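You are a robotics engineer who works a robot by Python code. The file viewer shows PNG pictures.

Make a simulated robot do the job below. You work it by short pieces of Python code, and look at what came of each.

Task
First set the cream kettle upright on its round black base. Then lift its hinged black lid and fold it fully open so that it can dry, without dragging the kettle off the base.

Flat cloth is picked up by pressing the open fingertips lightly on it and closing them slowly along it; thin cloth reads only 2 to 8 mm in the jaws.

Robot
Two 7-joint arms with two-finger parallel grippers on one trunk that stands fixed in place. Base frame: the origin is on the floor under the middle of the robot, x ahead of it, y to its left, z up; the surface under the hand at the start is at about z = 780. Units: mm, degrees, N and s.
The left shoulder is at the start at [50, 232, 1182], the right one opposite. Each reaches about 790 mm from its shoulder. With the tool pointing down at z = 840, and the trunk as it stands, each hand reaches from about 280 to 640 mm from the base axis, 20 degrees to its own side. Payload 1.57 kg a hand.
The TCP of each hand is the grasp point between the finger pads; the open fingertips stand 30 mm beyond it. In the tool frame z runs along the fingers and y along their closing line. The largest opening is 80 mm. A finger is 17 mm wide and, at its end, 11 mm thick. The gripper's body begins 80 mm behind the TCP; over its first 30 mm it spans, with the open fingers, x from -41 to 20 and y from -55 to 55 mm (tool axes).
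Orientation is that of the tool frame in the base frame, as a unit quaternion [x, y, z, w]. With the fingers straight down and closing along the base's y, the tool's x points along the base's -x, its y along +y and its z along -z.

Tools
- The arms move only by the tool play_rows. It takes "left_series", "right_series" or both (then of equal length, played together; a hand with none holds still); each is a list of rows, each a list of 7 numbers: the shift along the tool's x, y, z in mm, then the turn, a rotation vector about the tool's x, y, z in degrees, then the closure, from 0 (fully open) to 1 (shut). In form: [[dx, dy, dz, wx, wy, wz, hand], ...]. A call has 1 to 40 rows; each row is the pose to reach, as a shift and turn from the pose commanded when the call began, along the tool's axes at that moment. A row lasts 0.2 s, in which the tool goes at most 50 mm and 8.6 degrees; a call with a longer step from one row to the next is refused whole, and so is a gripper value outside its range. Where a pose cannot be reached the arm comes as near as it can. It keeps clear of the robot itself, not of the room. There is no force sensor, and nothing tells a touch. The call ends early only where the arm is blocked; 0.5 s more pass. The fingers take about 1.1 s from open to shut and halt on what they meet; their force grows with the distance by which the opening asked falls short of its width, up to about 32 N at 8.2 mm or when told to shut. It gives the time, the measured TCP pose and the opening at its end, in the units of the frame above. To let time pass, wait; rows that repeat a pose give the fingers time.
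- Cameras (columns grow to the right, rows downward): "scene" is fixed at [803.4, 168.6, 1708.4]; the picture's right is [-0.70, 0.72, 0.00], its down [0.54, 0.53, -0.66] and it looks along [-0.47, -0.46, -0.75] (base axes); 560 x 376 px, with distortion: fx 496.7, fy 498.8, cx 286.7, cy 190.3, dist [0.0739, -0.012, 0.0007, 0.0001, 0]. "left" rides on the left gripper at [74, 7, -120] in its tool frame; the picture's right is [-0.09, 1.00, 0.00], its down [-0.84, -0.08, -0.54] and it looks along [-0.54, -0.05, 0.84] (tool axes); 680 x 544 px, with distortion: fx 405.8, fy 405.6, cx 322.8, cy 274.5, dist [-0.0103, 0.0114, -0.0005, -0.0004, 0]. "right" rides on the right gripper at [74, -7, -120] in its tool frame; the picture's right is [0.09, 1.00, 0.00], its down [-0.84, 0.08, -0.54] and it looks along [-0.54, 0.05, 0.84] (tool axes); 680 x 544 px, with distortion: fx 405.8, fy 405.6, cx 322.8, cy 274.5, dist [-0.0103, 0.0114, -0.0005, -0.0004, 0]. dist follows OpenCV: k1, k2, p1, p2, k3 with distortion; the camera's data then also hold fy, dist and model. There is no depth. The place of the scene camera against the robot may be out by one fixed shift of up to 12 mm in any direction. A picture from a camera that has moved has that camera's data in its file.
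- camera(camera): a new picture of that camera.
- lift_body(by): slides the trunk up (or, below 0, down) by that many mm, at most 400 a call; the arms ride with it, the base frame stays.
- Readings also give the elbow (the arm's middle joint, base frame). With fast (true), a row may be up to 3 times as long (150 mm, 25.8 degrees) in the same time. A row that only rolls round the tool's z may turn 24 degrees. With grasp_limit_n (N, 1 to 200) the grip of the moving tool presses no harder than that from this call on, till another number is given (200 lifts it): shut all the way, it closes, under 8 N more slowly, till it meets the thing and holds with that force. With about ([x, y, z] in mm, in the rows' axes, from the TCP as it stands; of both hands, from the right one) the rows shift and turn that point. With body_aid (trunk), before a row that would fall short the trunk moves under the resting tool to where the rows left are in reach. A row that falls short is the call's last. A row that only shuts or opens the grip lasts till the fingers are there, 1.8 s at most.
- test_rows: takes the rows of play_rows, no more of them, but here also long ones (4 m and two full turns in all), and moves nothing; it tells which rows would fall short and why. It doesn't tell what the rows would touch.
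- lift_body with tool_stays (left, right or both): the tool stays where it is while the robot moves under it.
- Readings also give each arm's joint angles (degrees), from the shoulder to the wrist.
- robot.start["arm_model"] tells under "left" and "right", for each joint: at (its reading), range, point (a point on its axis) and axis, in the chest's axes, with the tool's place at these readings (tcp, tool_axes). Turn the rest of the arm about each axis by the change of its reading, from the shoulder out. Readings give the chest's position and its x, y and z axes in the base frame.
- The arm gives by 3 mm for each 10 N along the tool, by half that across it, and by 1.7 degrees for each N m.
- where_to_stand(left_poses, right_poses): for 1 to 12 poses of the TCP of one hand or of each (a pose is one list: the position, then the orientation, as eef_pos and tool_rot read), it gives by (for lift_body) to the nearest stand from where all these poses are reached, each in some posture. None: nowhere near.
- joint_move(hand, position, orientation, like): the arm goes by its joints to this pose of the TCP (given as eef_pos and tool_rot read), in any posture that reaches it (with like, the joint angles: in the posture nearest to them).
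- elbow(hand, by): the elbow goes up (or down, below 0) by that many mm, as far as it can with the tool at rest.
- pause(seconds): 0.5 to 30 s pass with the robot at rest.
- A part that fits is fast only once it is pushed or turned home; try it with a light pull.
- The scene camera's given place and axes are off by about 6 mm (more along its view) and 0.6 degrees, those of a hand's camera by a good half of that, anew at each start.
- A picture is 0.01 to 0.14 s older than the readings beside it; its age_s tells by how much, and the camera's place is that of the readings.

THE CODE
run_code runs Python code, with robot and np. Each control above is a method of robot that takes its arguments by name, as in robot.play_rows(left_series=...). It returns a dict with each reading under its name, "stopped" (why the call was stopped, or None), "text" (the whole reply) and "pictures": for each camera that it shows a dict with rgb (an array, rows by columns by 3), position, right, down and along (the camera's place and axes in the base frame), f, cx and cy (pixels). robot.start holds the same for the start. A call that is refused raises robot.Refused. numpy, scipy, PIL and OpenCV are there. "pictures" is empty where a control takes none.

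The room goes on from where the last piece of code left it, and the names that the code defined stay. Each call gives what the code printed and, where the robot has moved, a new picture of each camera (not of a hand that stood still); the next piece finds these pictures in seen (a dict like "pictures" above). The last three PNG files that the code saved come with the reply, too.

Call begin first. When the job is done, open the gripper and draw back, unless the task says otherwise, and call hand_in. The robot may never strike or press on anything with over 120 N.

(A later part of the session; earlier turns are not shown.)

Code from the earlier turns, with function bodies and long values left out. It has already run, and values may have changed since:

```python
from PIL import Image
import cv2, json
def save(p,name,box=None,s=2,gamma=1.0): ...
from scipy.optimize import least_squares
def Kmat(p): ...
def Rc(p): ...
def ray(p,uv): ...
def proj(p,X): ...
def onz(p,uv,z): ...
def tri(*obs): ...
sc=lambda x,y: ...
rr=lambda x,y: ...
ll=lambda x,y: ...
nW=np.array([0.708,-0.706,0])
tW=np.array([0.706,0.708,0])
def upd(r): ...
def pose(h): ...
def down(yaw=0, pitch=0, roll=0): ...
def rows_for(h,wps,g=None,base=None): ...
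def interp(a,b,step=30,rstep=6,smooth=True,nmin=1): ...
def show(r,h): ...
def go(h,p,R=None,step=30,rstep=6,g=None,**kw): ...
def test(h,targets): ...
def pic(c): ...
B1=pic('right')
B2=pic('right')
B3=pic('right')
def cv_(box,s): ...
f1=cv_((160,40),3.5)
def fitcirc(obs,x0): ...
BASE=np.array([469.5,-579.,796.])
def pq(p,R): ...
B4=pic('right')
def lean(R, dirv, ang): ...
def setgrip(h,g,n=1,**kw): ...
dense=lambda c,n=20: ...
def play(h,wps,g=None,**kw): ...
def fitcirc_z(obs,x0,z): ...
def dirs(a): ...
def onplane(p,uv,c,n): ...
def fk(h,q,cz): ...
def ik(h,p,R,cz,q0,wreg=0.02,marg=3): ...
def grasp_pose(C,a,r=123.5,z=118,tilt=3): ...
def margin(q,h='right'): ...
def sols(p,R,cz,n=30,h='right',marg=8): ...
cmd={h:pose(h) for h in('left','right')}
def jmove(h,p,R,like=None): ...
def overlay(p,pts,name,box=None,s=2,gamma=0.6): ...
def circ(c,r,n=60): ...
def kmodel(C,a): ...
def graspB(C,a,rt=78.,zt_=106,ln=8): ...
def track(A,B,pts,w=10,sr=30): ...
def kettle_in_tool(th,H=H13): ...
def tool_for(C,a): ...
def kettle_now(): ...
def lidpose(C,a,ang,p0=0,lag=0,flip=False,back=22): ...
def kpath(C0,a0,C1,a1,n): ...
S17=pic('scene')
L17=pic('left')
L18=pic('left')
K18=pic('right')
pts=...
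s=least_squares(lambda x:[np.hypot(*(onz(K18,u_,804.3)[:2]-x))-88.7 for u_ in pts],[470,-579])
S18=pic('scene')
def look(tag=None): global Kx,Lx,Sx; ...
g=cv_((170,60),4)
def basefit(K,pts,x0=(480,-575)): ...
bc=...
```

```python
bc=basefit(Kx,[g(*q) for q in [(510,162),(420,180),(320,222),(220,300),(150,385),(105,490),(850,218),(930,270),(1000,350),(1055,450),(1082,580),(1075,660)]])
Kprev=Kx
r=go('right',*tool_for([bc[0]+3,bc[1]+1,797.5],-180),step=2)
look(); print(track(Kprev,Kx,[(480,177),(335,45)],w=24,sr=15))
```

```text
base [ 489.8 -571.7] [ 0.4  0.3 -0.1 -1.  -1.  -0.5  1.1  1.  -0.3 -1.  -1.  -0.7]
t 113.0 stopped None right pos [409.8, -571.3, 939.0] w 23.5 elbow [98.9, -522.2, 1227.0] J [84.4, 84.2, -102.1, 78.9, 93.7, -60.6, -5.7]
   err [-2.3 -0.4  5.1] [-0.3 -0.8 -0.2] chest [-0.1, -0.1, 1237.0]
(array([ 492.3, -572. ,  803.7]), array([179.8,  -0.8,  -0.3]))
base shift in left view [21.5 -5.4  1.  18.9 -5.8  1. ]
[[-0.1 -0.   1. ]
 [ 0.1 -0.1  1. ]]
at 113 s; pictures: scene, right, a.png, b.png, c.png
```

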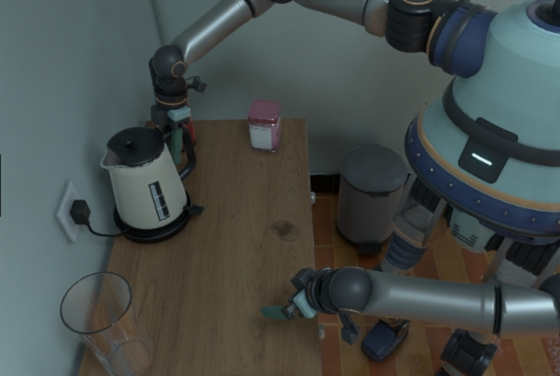

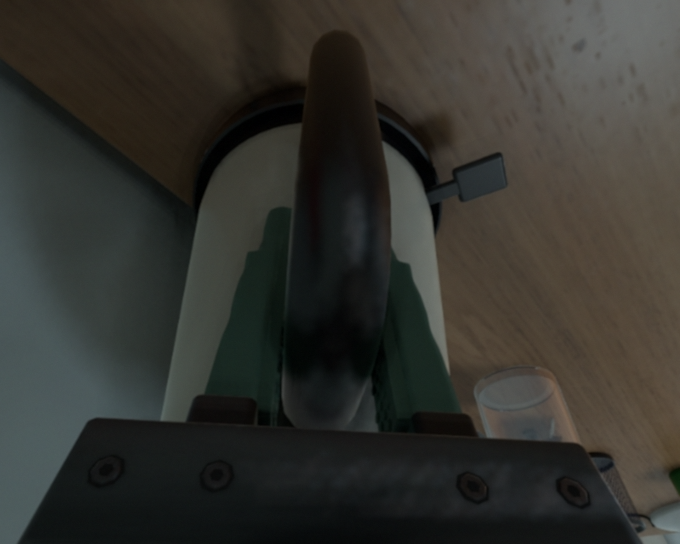

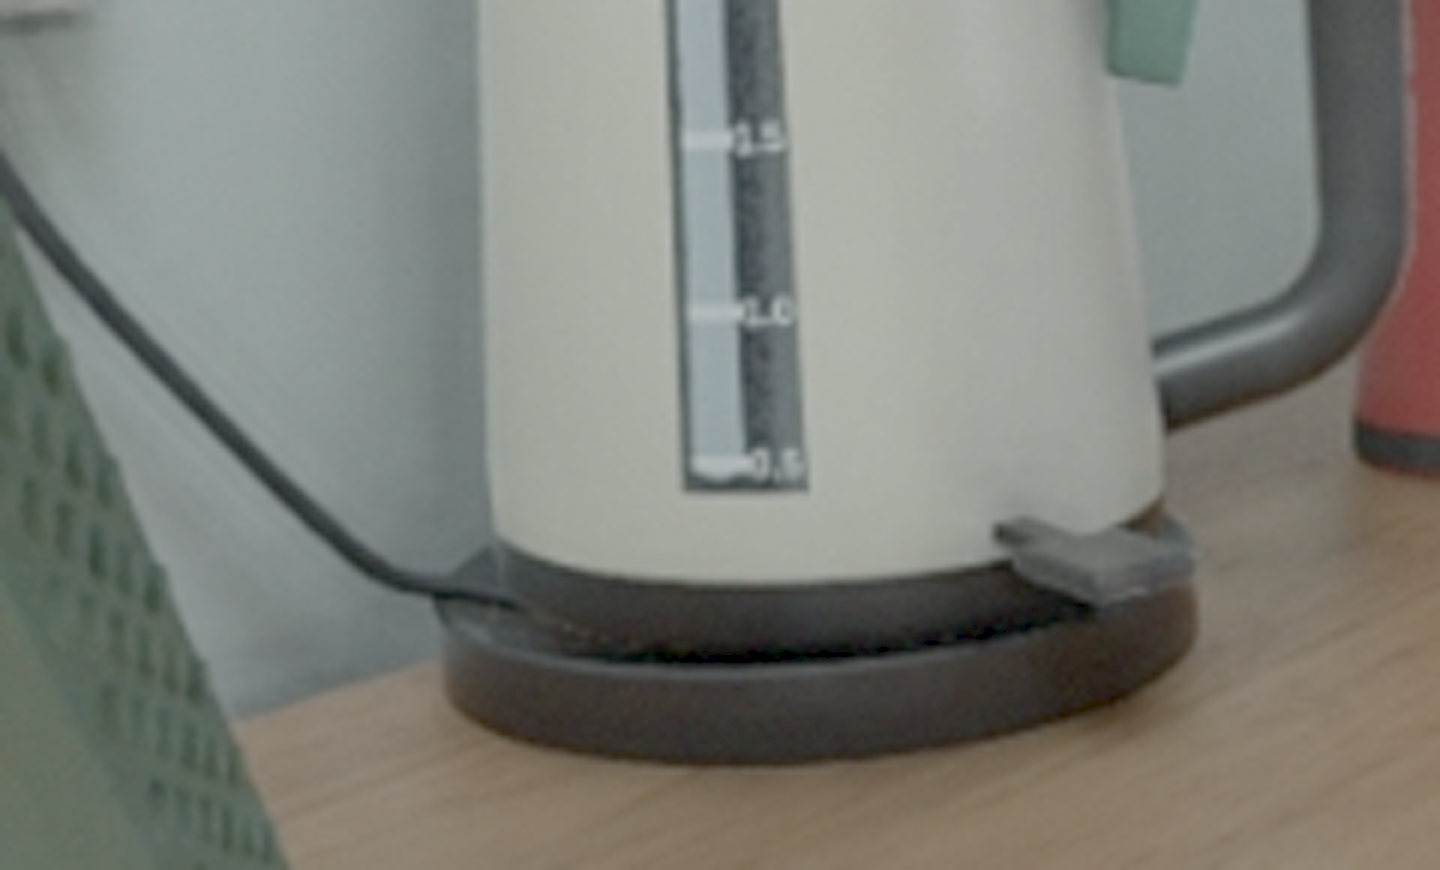

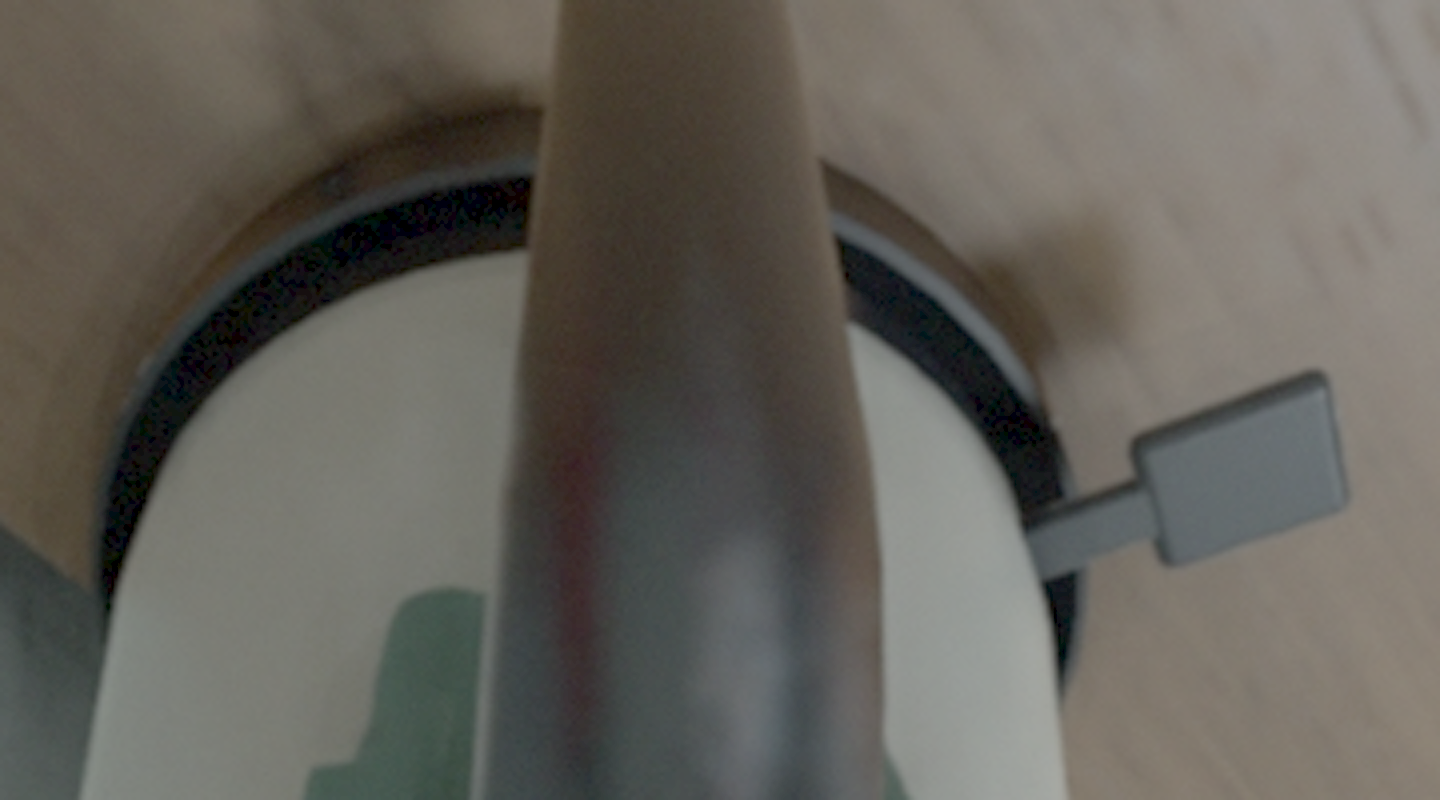

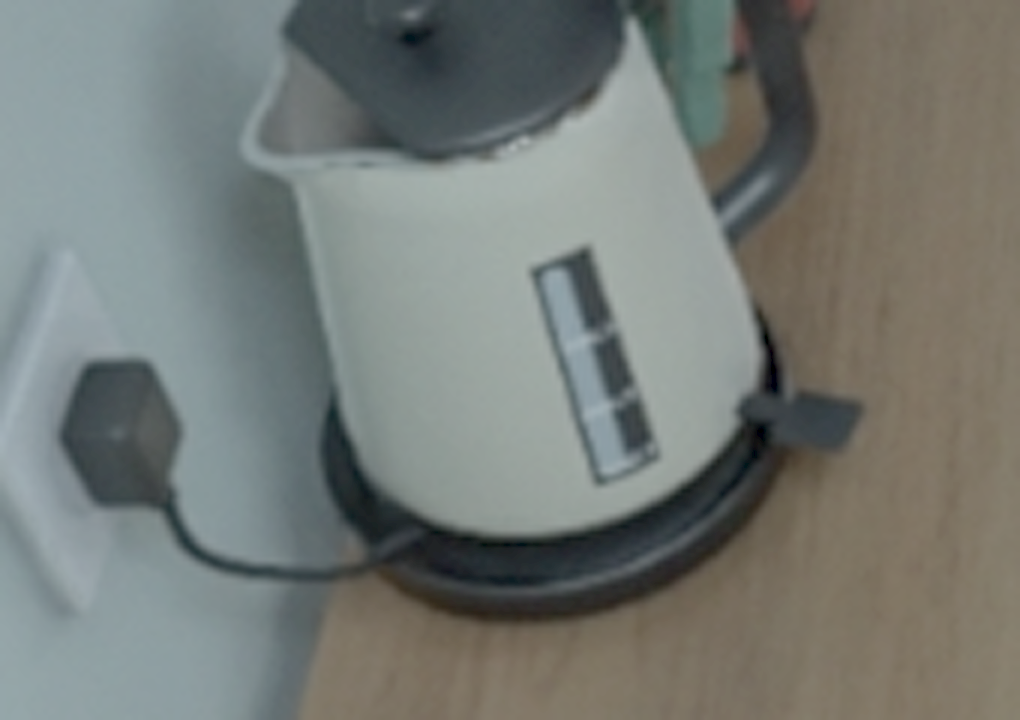

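```python
r=go('right',*tool_for([492,-571,830],-180),step=5)
r=go('right',*tool_for([488,-565,865],-180),step=10)
look()
r=go('left',(460,-20,1050),down(-80,25))
r=go('left',(400,80,1150),down(-70,15))
C_p=np.array([490,-270,780.])
r=test('right',[tool_for(C_p+[0,0,85],-170),tool_for(C_p,-170),tool_for(C_p+[0,0,130],-170)])
```

```text
t 115.3 stopped None right pos [411.3, -571.1, 965.8] w 23.5 elbow [94.8, -522.9, 1227.7] J [87.0, 85.1, -99.0, 79.8, 92.9, -67.0, -5.7]
   err [ 0.   0.1 -0.6] [ 0.1 -0.1  0.2] chest [1.1, -1.4, 1236.8]
t 116.6 stopped None right pos [407.1, -566.6, 1001.1] w 23.5 elbow [85.5, -525.3, 1236.5] J [89.9, 87.3, -95.3, 83.4, 91.3, -73.5, -4.0]
   err [-0.2 -1.4 -0.3] [ 0.2 -0.1  0.1] chest [1.0, -1.4, 1236.8]
(array([ 488. , -565.8,  864.8]), array([-179.9,   -0.1,    0.2]))
base shift in left view [19.3 -2.9  1.  18.6 -5.2  1. ]
t 118.8 stopped None left pos [462.6, -18.5, 1051.4] w 80.1 elbow [328.3, 329.7, 1221.9] J [87.2, 23.1, -85.1, 92.8, 92.3, -69.1, -11.1]
   err [2.6 1.5 1.4] [-0.1  0.1  0. ] chest [1.0, -1.4, 1236.5]
t 121.0 stopped None left pos [401.2, 80.8, 1151.9] w 80.1 elbow [289.7, 393.3, 1290.6] J [103.5, 37.5, -81.9, 109.7, 104.4, -86.2, 4.2]
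   err [1.2 0.8 1.9] [-0.  -0.4 -0.1] chest [0.5, -0.6, 1232.1]
10 every row is in reach
at 121 s; pictures: scene, right, left, a.png, b.png, c.png
```

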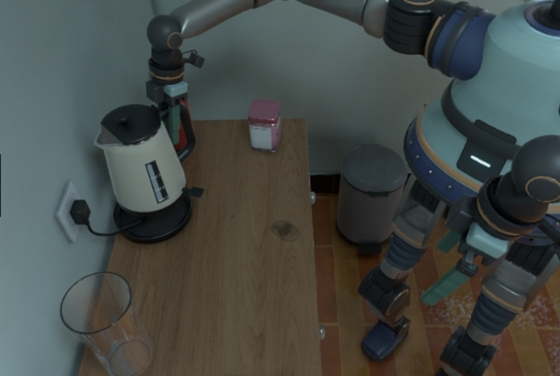

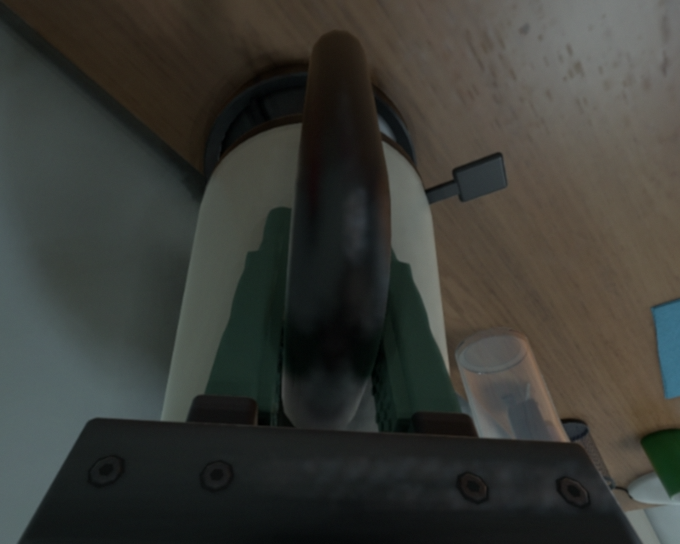

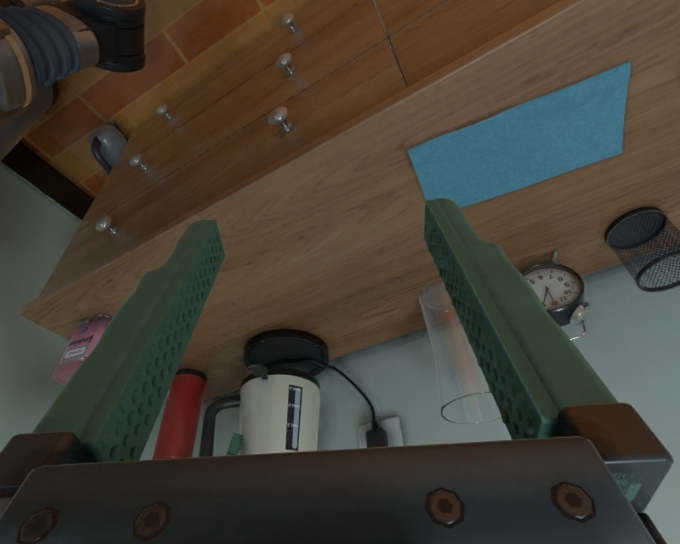

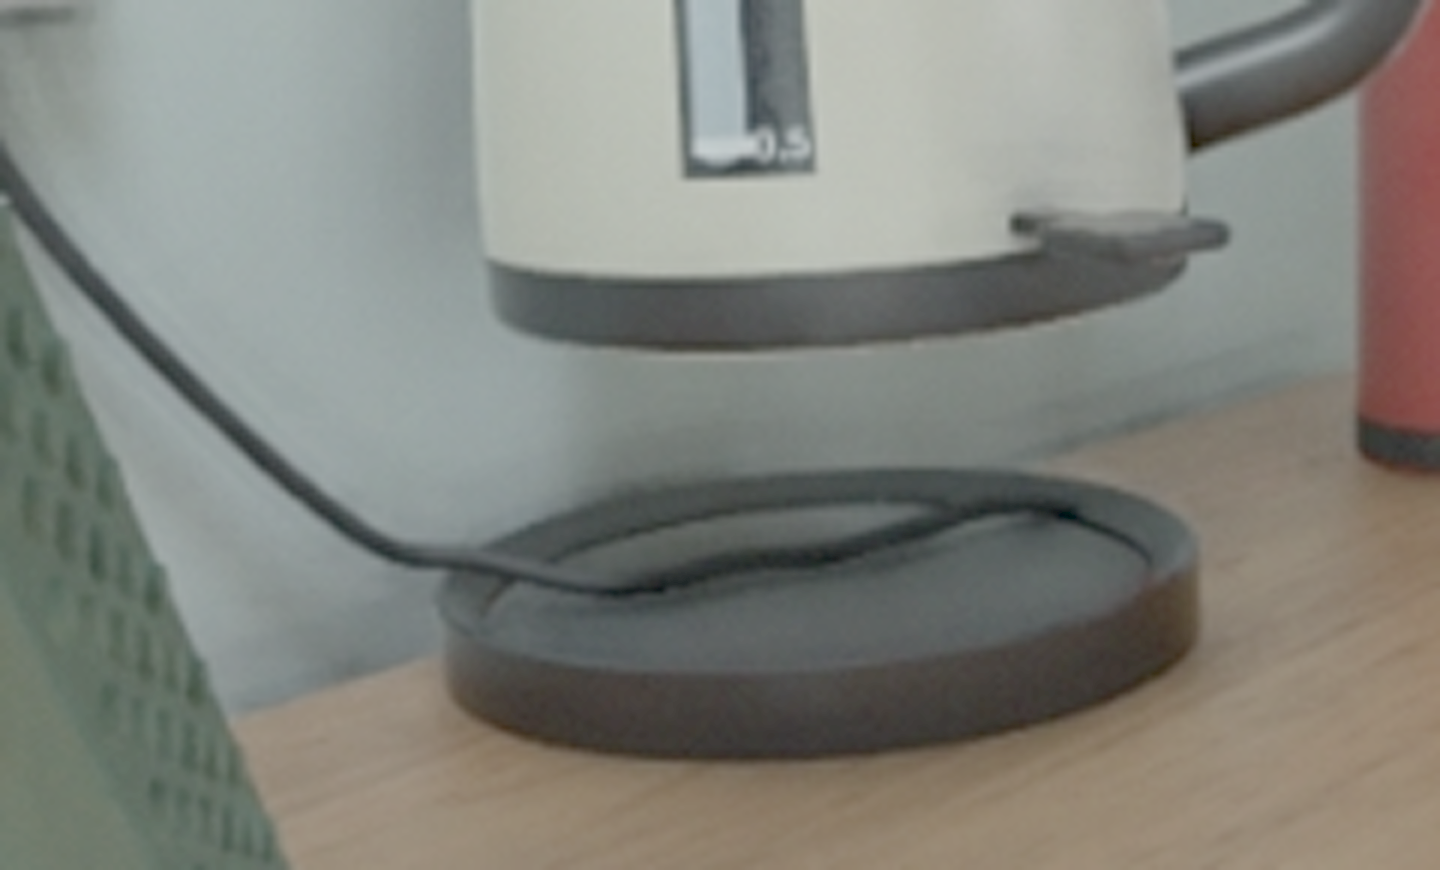

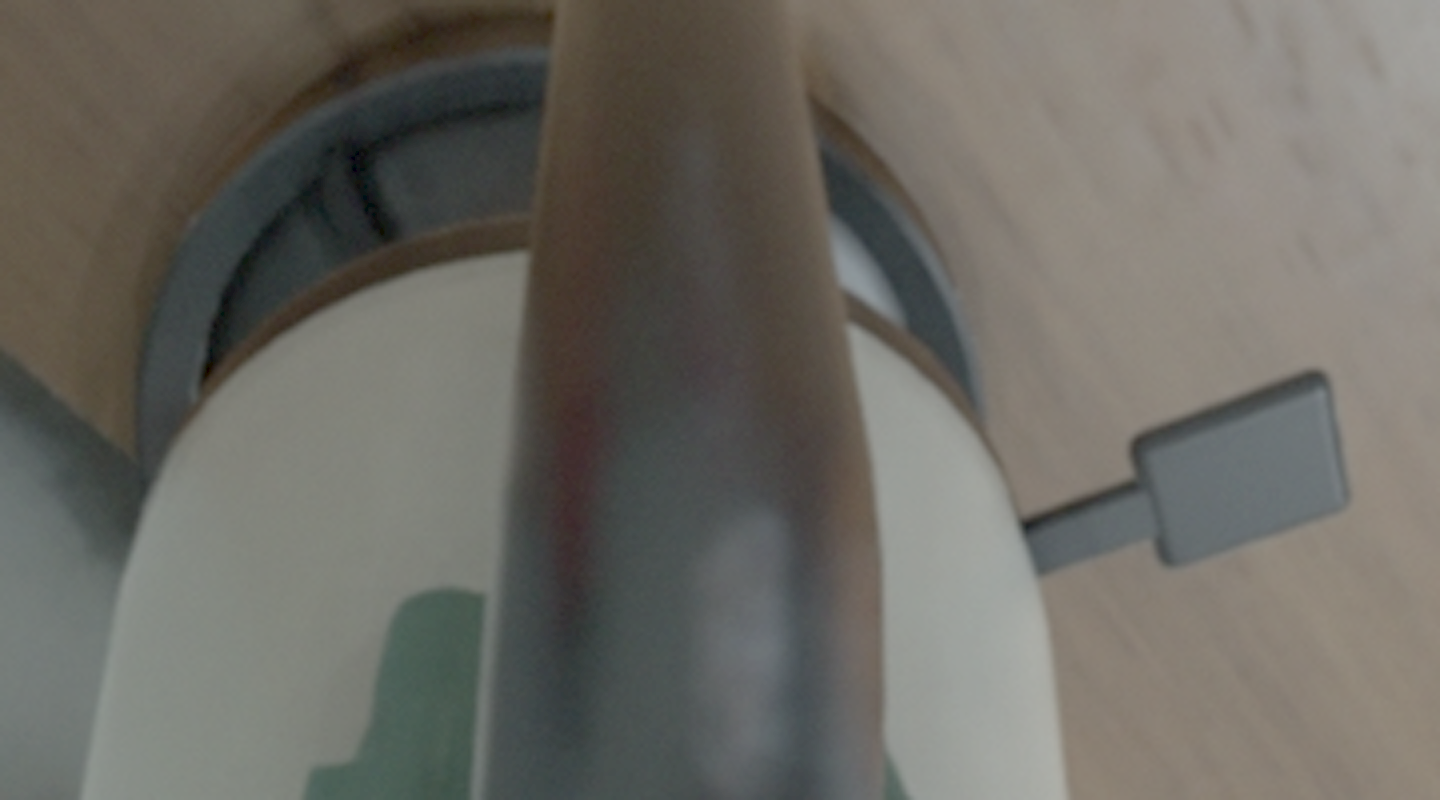

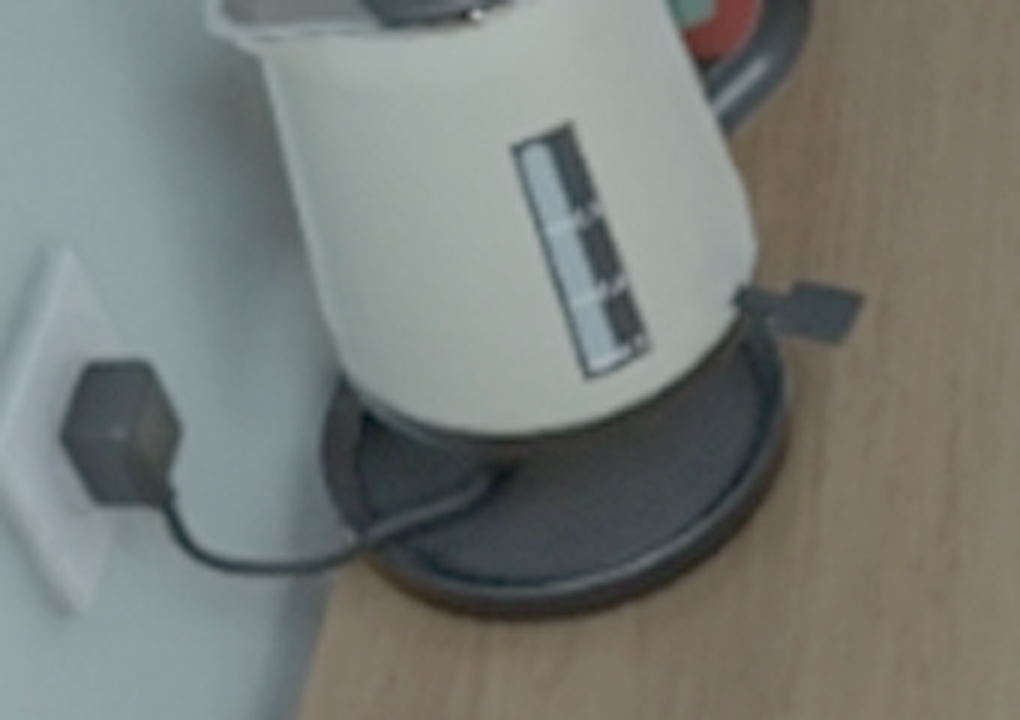

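```python
r=play('right',kpath(np.array([488,-565,865.]),-180,C_p+[0,0,70],-170,22))
r=go('right',*tool_for(C_p+[0,0,10],-170),step=12)
r=go('right',*tool_for(C_p+[0,0,2],-170),step=3); print(kettle_now())
r=go('right',*tool_for(C_p+[0,0,-1.5],-170),step=2); print(kettle_now())
Kx=pic('right'); print(track(Kprev,Kx,[(480,177),(335,45)],w=24,sr=15))
```

```text
t 125.8 stopped None right pos [411.0, -283.4, 986.6] w 23.5 elbow [178.8, -500.4, 1230.9] J [88.6, 68.0, -97.8, 119.2, 77.0, -74.1, 43.6]
   err [0.5 0.8 0.2] [0.1 0.  0. ] chest [0.4, 0.3, 1239.2]
t 127.7 stopped None right pos [408.8, -283.0, 926.2] w 23.5 elbow [185.9, -493.5, 1213.4] J [80.7, 66.1, -100.9, 116.3, 69.2, -66.4, 45.4]
   err [-1.7  1.2 -0.2] [0.1 0.  0. ] chest [0.4, 0.2, 1239.2]
t 129.0 stopped None right pos [411.0, -282.9, 917.6] w 23.5 elbow [190.4, -494.1, 1215.2] J [85.5, 65.5, -106.6, 116.0, 70.1, -64.4, 46.1]
   err [ 0.5  1.3 -0.8] [0.1 0.  0. ] chest [0.0, -0.8, 1230.6]
(array([ 490.3, -268.4,  781.1]), array([-170. ,    0. ,    0.1]))
t 129.7 stopped None right pos [410.3, -283.6, 917.0] w 23.5 elbow [187.0, -490.1, 1213.4] J [85.3, 65.6, -106.6, 115.9, 70.0, -64.0, 45.9]
   err [-0.2  0.6  2.1] [ 0.3 -0.1 -0.1] chest [-0.5, -0.8, 1230.7]
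(array([ 489.9, -268.6,  780.8]), array([-170.1,   -0.1,    0.3]))
[[-15.  -15.    0.4]
 [  0.6  -0.4   1. ]]
at 130 s; pictures: scene, right
```

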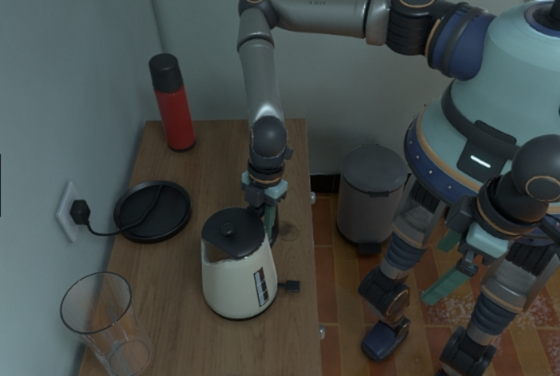

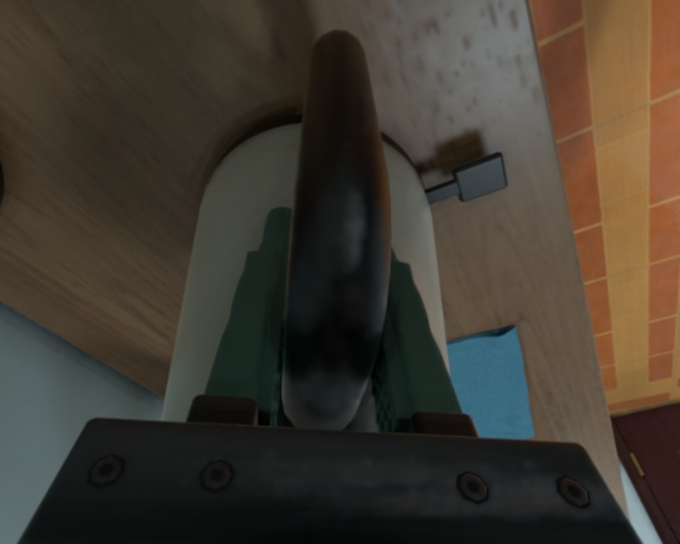

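```python
def release():
    p,R=cmd['right']
    setgrip('right',1.0,2,grasp_limit_n=10)
    setgrip('right',0.4,2)
    setgrip('right',0.3,1,grasp_limit_n=200)
    go('right',p+R.apply([4,0,-20]),step=10)
    go('right',p+R.apply([4,0,-125]),step=25)
KP,KPa=kettle_now()
release()
K20=pic('right'); overlay(K20,kmodel(np.array([KP[0],KP[1],780]),KPa[0]),'b.png',(120,40,540,440),2)
T=[((400,-470,1060),down(-10,10)),((470,-560,930),down(-45,5))]
r=test('right',T)
if 'every row' in r['text']:
    for t in T: go('right',*t,g=0.0)
    B5=pic('right'); save(B5,'a.png',(130,0,560,330),3.2,0.5)
```

```text
t 130.2 stopped None right pos [410.2, -283.9, 916.9] w 23.5 elbow [186.6, -493.0, 1212.5] J [85.2, 65.8, -106.6, 116.0, 70.1, -63.8, 45.8]
   err [-0.3  0.3  2. ] [ 0.5 -0.  -0.2] chest [-0.4, -0.8, 1230.6]
t 132.0 stopped None right pos [410.6, -283.7, 914.3] w 47.9 elbow [192.3, -486.9, 1212.5] J [85.0, 65.2, -106.6, 115.4, 70.1, -64.1, 45.8]
   err [ 0.1  0.5 -0.6] [-0.   0.3 -0.1] chest [-0.6, -0.2, 1231.1]
t 132.5 stopped None right pos [410.7, -283.7, 914.1] w 55.7 elbow [192.3, -486.9, 1212.5] J [85.0, 65.2, -106.6, 115.4, 70.1, -64.0, 45.8]
   err [ 0.2  0.5 -0.8] [-0.   0.3 -0.1] chest [-0.6, -0.2, 1231.1]
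t 133.5 stopped None right pos [401.8, -284.4, 935.2] w 55.7 elbow [177.4, -496.5, 1218.9] J [86.9, 67.6, -105.2, 118.7, 71.6, -66.9, 45.7]
   err [-1.   1.1  1.5] [ 0.1  0.2 -0.1] chest [-0.6, -0.2, 1231.1]
t 135.2 stopped None right pos [382.9, -287.9, 1037.4] w 55.7 elbow [154.5, -507.7, 1238.0] J [97.3, 73.2, -95.4, 125.9, 84.8, -82.0, 43.5]
   err [0.5 0.6 0.7] [ 0.1  0.2 -0.1] chest [-0.6, -0.2, 1231.1]
7 every row is in reach
t 137.3 stopped None right pos [398.9, -470.5, 1060.1] w 79.8 elbow [85.0, -524.6, 1235.5] J [96.2, 87.0, -89.7, 103.2, 87.4, -87.2, 26.2]
   err [-1.1 -0.5  0.1] [ 0.2 -0.3  0.1] chest [-0.7, -0.3, 1231.1]
t 139.3 stopped None right pos [470.5, -560.7, 930.4] w 79.8 elbow [186.2, -490.4, 1216.4] J [86.1, 65.6, -104.4, 59.2, 95.0, -70.0, 38.7]
   err [ 0.5 -0.7  0.4] [ 0.2  0.1 -0.2] chest [-0.8, -0.3, 1230.9]
at 139 s; pictures: scene, right, b.png, a.png
```

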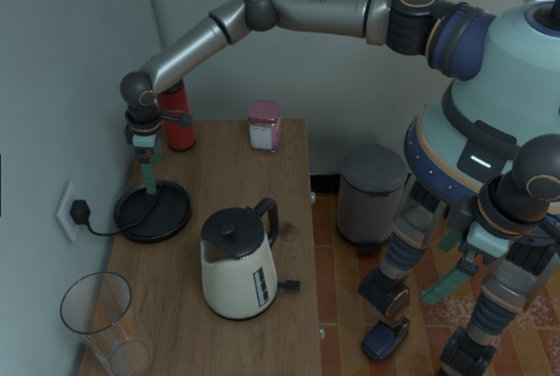

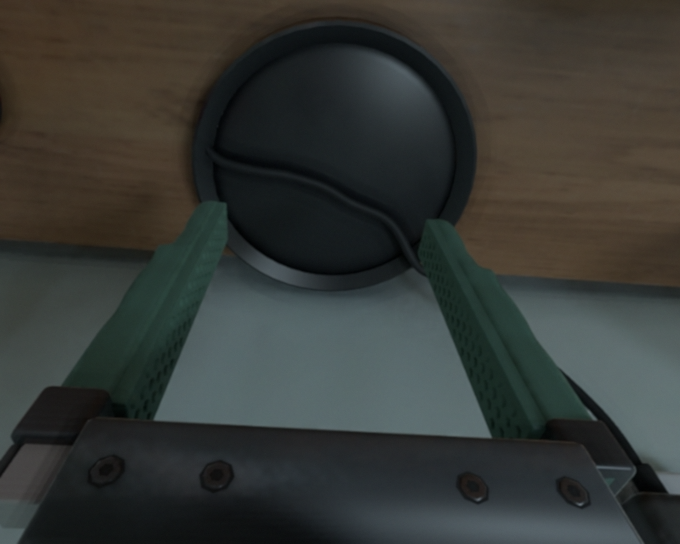

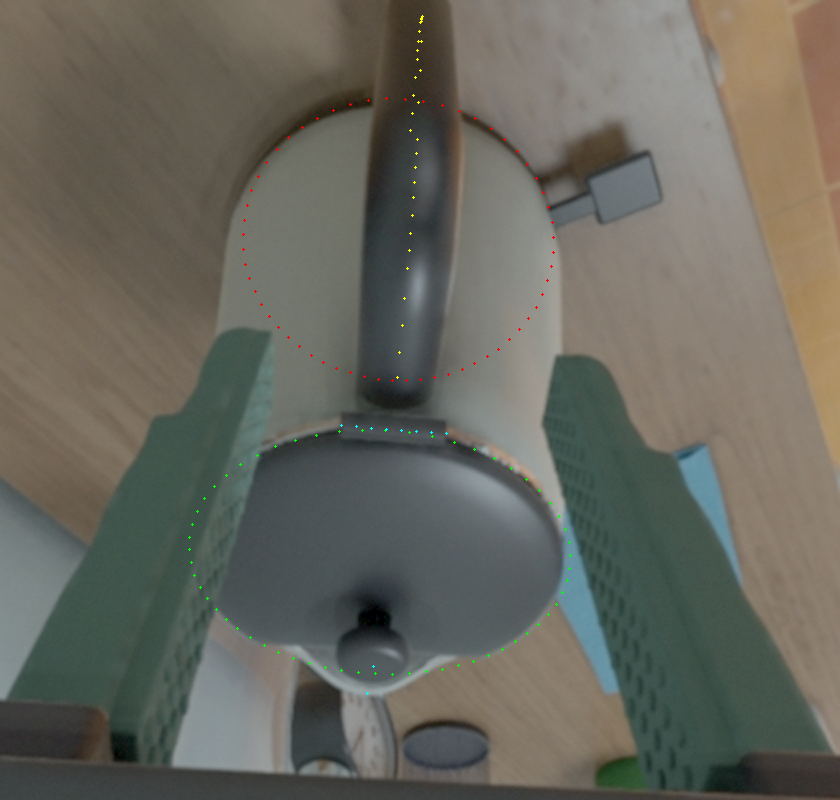

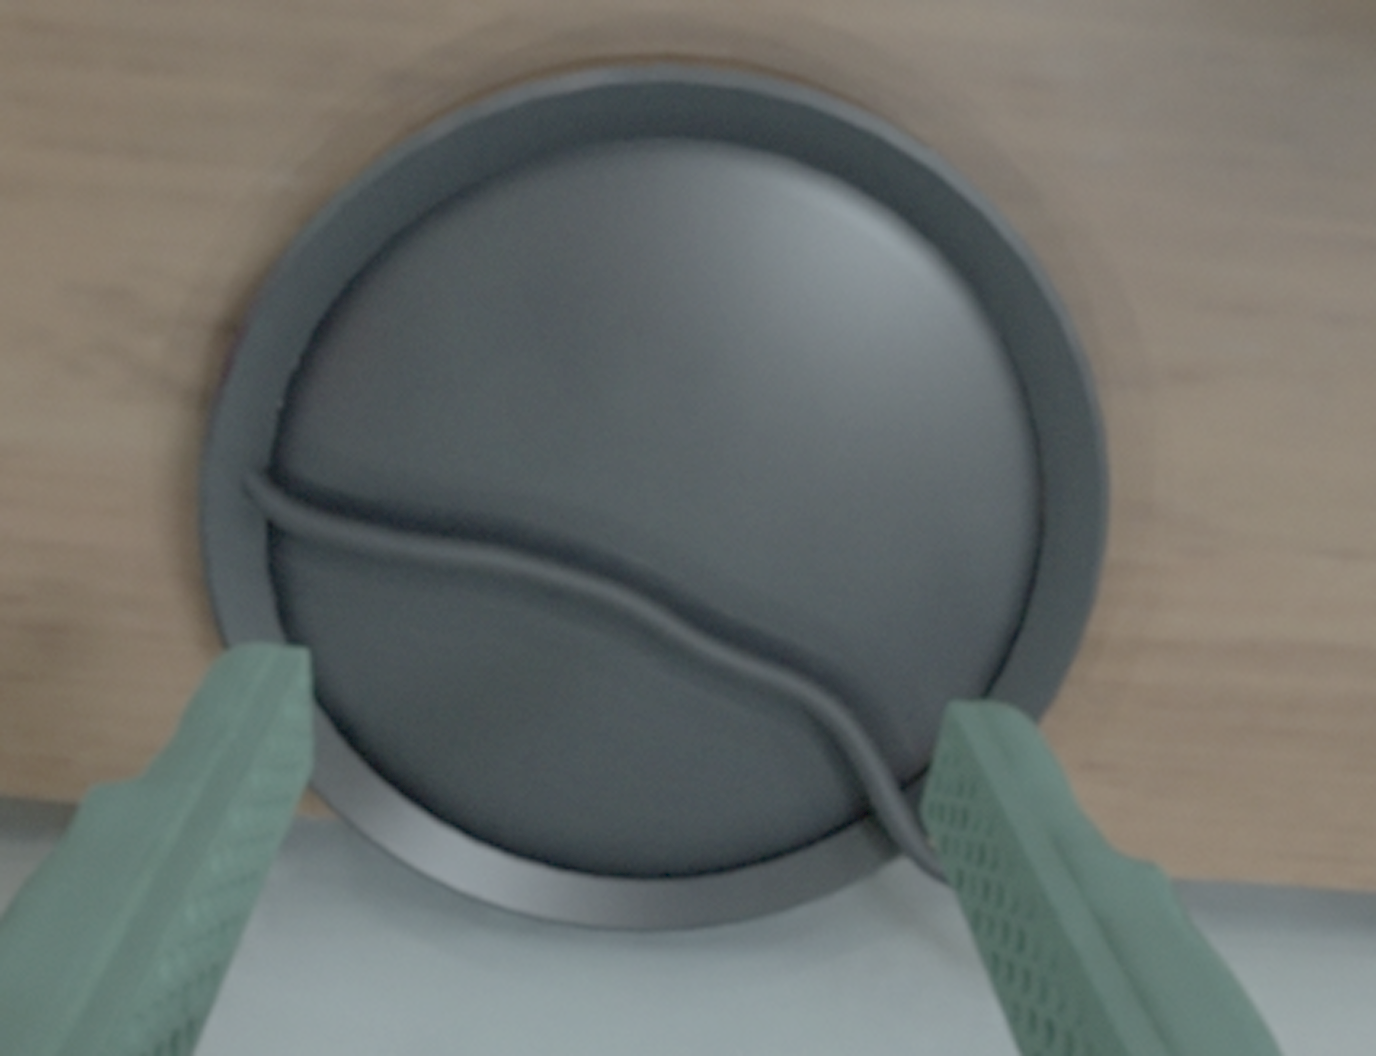

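```python
def ortho(p,c,z,half=130,s=4,gamma=0.5,name=None,marks=()):
    # top view in wall coordinates: right = +t (to the plug), up = +n (to the wall)... drawn as seen from the robot's side
    xs=(np.arange(2*half*s)/s-half); T_,N_=np.meshgrid(-xs,-xs)
    W=np.array([c[0],c[1],0])+T_[...,None]*tW+N_[...,None]*nW+[0,0,z]
    uv=proj(p,W.reshape(-1,3)).reshape(*T_.shape,2).astype(np.float32)
    im=cv2.remap(p['rgb'],uv[...,0],uv[...,1],cv2.INTER_CUBIC); im=(255*(im/255.)**gamma).astype(np.uint8)
    for k,M in enumerate(marks):
        for q in np.atleast_2d(M):
            d=np.array([q[0]-c[0],q[1]-c[1],0]); cv2.circle(im,(int((half-d@tW)*s),int((half-d@nW)*s)),1,[(255,0,0),(0,255,0),(255,255,0)][k%3],-1)
    if name: Image.fromarray(im).save(name)
    return im
def autobase(p,x0,z=796.1,rad=78.4):
    # fit the dark groove between floor and rim
    gimg=cv2.GaussianBlur(p['rgb'].astype(np.float32).mean(2),(0,0),0.7); c=np.array(x0[:2],float)
    for span in (10,4,2.5):
        A=np.radians(np.arange(0,360,4)); rs=np.arange(-span-3,span+3.01,0.25); P_=[]
        for a in A:
            e=np.array([np.cos(a),np.sin(a)]); W=np.c_[c+(rad+rs)[:,None]*e,np.full(len(rs),z)]
            uv=proj(p,W).astype(np.float32)
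            if uv.min()<2 or uv[:,0].max()>677 or uv[:,1].max()>415: continue
            val=cv2.remap(gimg,uv[None,:,0],uv[None,:,1],cv2.INTER_LINEAR)[0]
            sc_=np.log(val[:-24]+3)+np.log(val[24:]+3)-2*np.log(val[12:-12]+3); k=sc_.argmax()
            if sc_[k]>0.15: P_.append(W[k+12,:2])
        P_=np.array(P_); s=least_squares(lambda x:np.linalg.norm(P_-x,axis=1)-rad,c,loss='cauchy',f_scale=0.7); c=s.x
    return c,len(P_),np.median(abs(s.fun))
for p in (B1,B2,B3,B4): print(autobase(p,BASE))
bc=autobase(B5,(492,-571)); print(bc); bc=bc[0]
an=onz(B5,cv_((130,0),3.2)(250,480),799); print(an,np.degrees(np.arctan2(*(an[:2]-bc)[::-1])))
an0=onz(B1,f1(232,358),799); c0=autobase(B1,BASE)[0]; print(an0,np.degrees(np.arctan2(*(an0[:2]-c0)[::-1])))
d=np.r_[bc-c0,0]; print('shift t,n',d@tW,d@nW)
Image.fromarray(np.hstack([ortho(B1,c0,797,110,3,marks=[circ([*c0,0],78.4)]),ortho(B5,bc,797,110,3,marks=[circ([*bc,0],78.4)])])).save('a.png')
```

```text
(array([ 469.6, -577.4]), 89, np.float64(0.42557649718797563))
(array([ 468. , -578.5]), 86, np.float64(0.6679574379286137))
(array([ 468. , -577.2]), 82, np.float64(0.7997679525420267))
(array([ 468.7, -577.2]), 86, np.float64(0.5243100417318942))
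(array([ 495.8, -571.9]), 86, np.float64(0.661765976609189))
[ 430.5 -619.7  799. ] -143.82964354840115
[ 400.4 -620.2  799. ] -148.30087119204043
shift t,n 22.436736429909143 14.663556493730116
at 139 s; pictures: a.png
```

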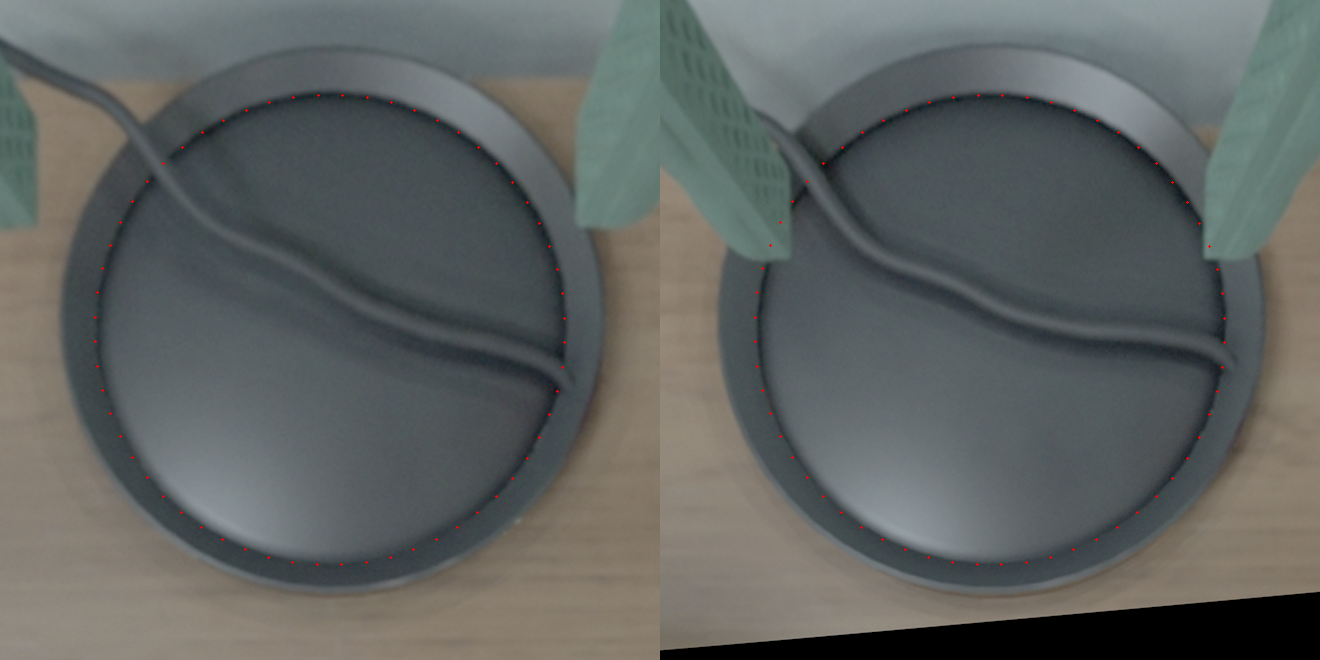

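```python
C00=np.array([468.8,-577.8]); AN0=-148.3
def rimpose(c,a,z=828.5,r=83.5):
    u,v=dirs(a); return np.array([c[0],c[1],0])+r*u+[0,0,z],down(a-90)
bc=np.array([495.3,-572.0])
tgt=C00+(30*tW-35*nW)[:2]
T=[(rimpose(bc,100)[0]+[0,0,70],rimpose(bc,100)[1]),rimpose(bc,100),rimpose(tgt,120),rimpose(tgt,160),rimpose(tgt,200)]
r=test('right',T)
if 'every row' in r['text']:
    go('right',*T[0],g=0.6); go('right',T[1][0]+[0,0,12],T[1][1],step=15)
    Kx=pic('right'); overlay(Kx,[circ([*bc,796],78.4),circ([*bc,804.3],88.7)],'a.png',(0,0,680,440),2,0.5)
```

```text
17 every row is in reach
t 142.1 stopped None right pos [480.7, -490.0, 898.1] w 31.7 elbow [209.3, -481.5, 1205.0] J [80.8, 60.2, -102.1, 62.2, 95.5, -70.0, -8.3]
   err [-0.1 -0.2 -0.4] [ 0.  -0.1 -0. ] chest [-0.1, 0.3, 1233.2]
t 143.8 stopped None right pos [481.1, -490.4, 841.9] w 31.7 elbow [225.9, -460.7, 1172.8] J [72.6, 55.2, -101.0, 54.1, 97.1, -63.7, -11.7]
   err [ 0.3 -0.6  1.4] [ 0.  -0.1 -0. ] chest [-0.0, 0.3, 1233.2]
at 144 s; pictures: scene, right, a.png
```

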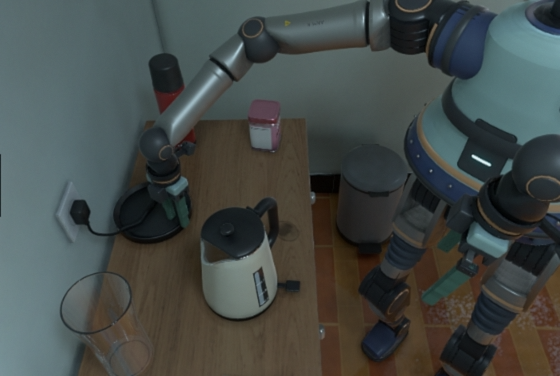

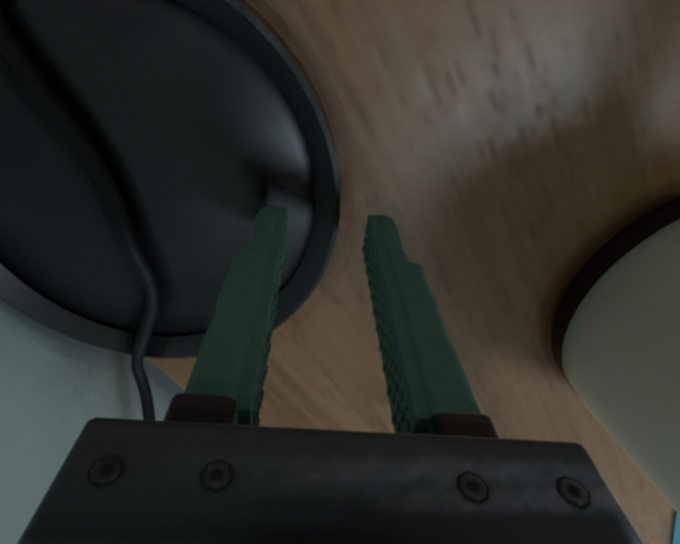

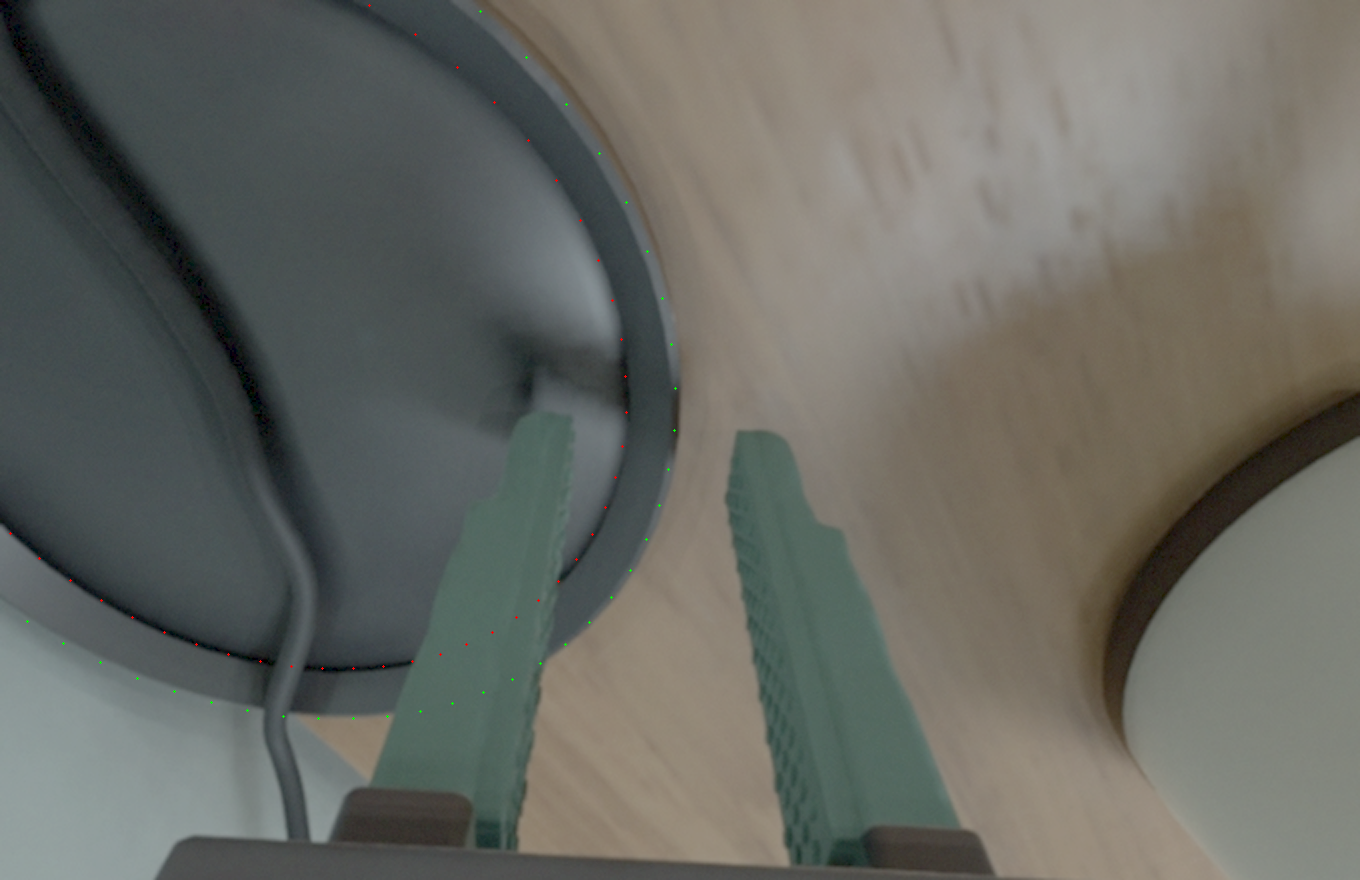

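```python
p,R=rimpose(bc,100,z=826.5)
r=go('right',p,R,step=4)
r=setgrip('right',1.0,2,grasp_limit_n=14)
r=upd(robot.pause(seconds=0.5)); show(r,'right')
K21=pic('right'); save(K21,'a.png',(0,0,680,440),2,0.5)
```

```text
t 145.1 stopped None right pos [480.0, -489.5, 826.8] w 31.7 elbow [231.7, -458.8, 1168.0] J [70.5, 53.8, -100.5, 51.8, 97.5, -62.2, -12.6]
   err [-0.8  0.3  0.3] [ 0.  -0.1 -0.1] chest [-0.0, 0.2, 1233.2]
t 147.1 stopped None right pos [479.9, -489.7, 827.2] w 9.1 elbow [231.7, -458.8, 1168.0] J [70.6, 53.9, -100.6, 52.1, 97.2, -62.1, -12.6]
   err [-0.9  0.1  0.7] [-0.1 -0.1  0.2] chest [-0.0, 0.4, 1233.1]
t 147.6 stopped None right pos [479.9, -489.7, 827.2] w 9.1 elbow [231.7, -458.8, 1168.0] J [70.6, 53.9, -100.6, 52.1, 97.2, -62.1, -12.5]
   err [-0.9  0.1  0.7] [-0.2 -0.   0.1] chest [-0.0, 0.4, 1233.1]
at 148 s; pictures: scene, right, a.png
```

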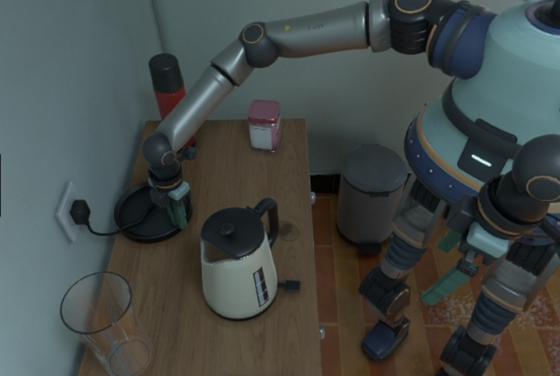

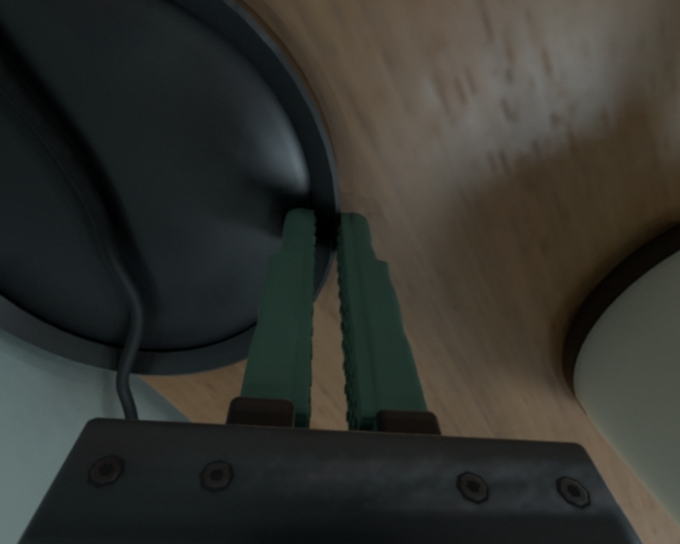

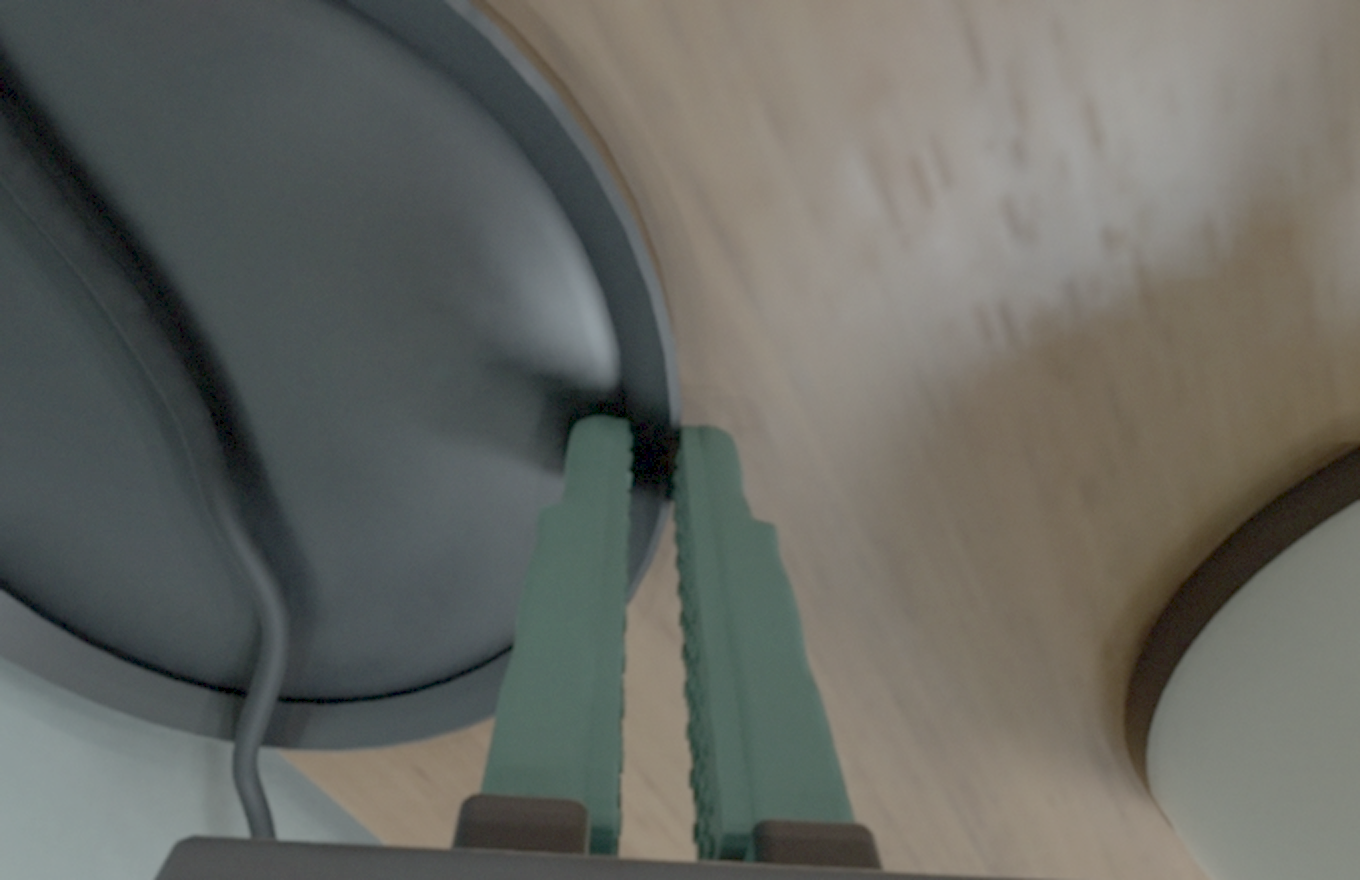

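```python
rs={'c':bc.copy(),'a':100.}
def basemove(c,a,n=10,z=826.5):
    w=[]
    for i in range(1,n+1):
        s=i/n; s=0.4*s+0.6*(3*s*s-2*s**3); w.append(rimpose(rs['c']+(np.array(c)-rs['c'])*s,rs['a']+(a-rs['a'])*s,z))
    r=play('right',w); rs['c']=np.array(c,float); rs['a']=a; return r
def lookb():
    global Kx,Sx,Lx
    Kx=pic('right'); Sx=pic('scene'); Lx=pic('left')
    save(Kx,'a.png',(0,0,680,440),1.8,0.5); save(Sx,'b.png',(60,150,220,270),7,0.5)
    ortho(Lx,rs['c'],800,150,3,name='c.png')
tgt=C00+(32*tW-28*nW)[:2]
basemove(tgt,120,12); lookb()
```

```text
t 150.4 stopped None right pos [430.9, -462.3, 828.1] w 8.2 elbow [186.4, -489.1, 1186.5] J [75.9, 64.7, -108.0, 75.4, 91.6, -58.7, -18.5]
   err [1.1 0.8 1.6] [-0.2 -0.2 -0.2] chest [-0.6, 0.1, 1225.0]
at 150 s; pictures: scene, right, a.png, b.png, c.png
```

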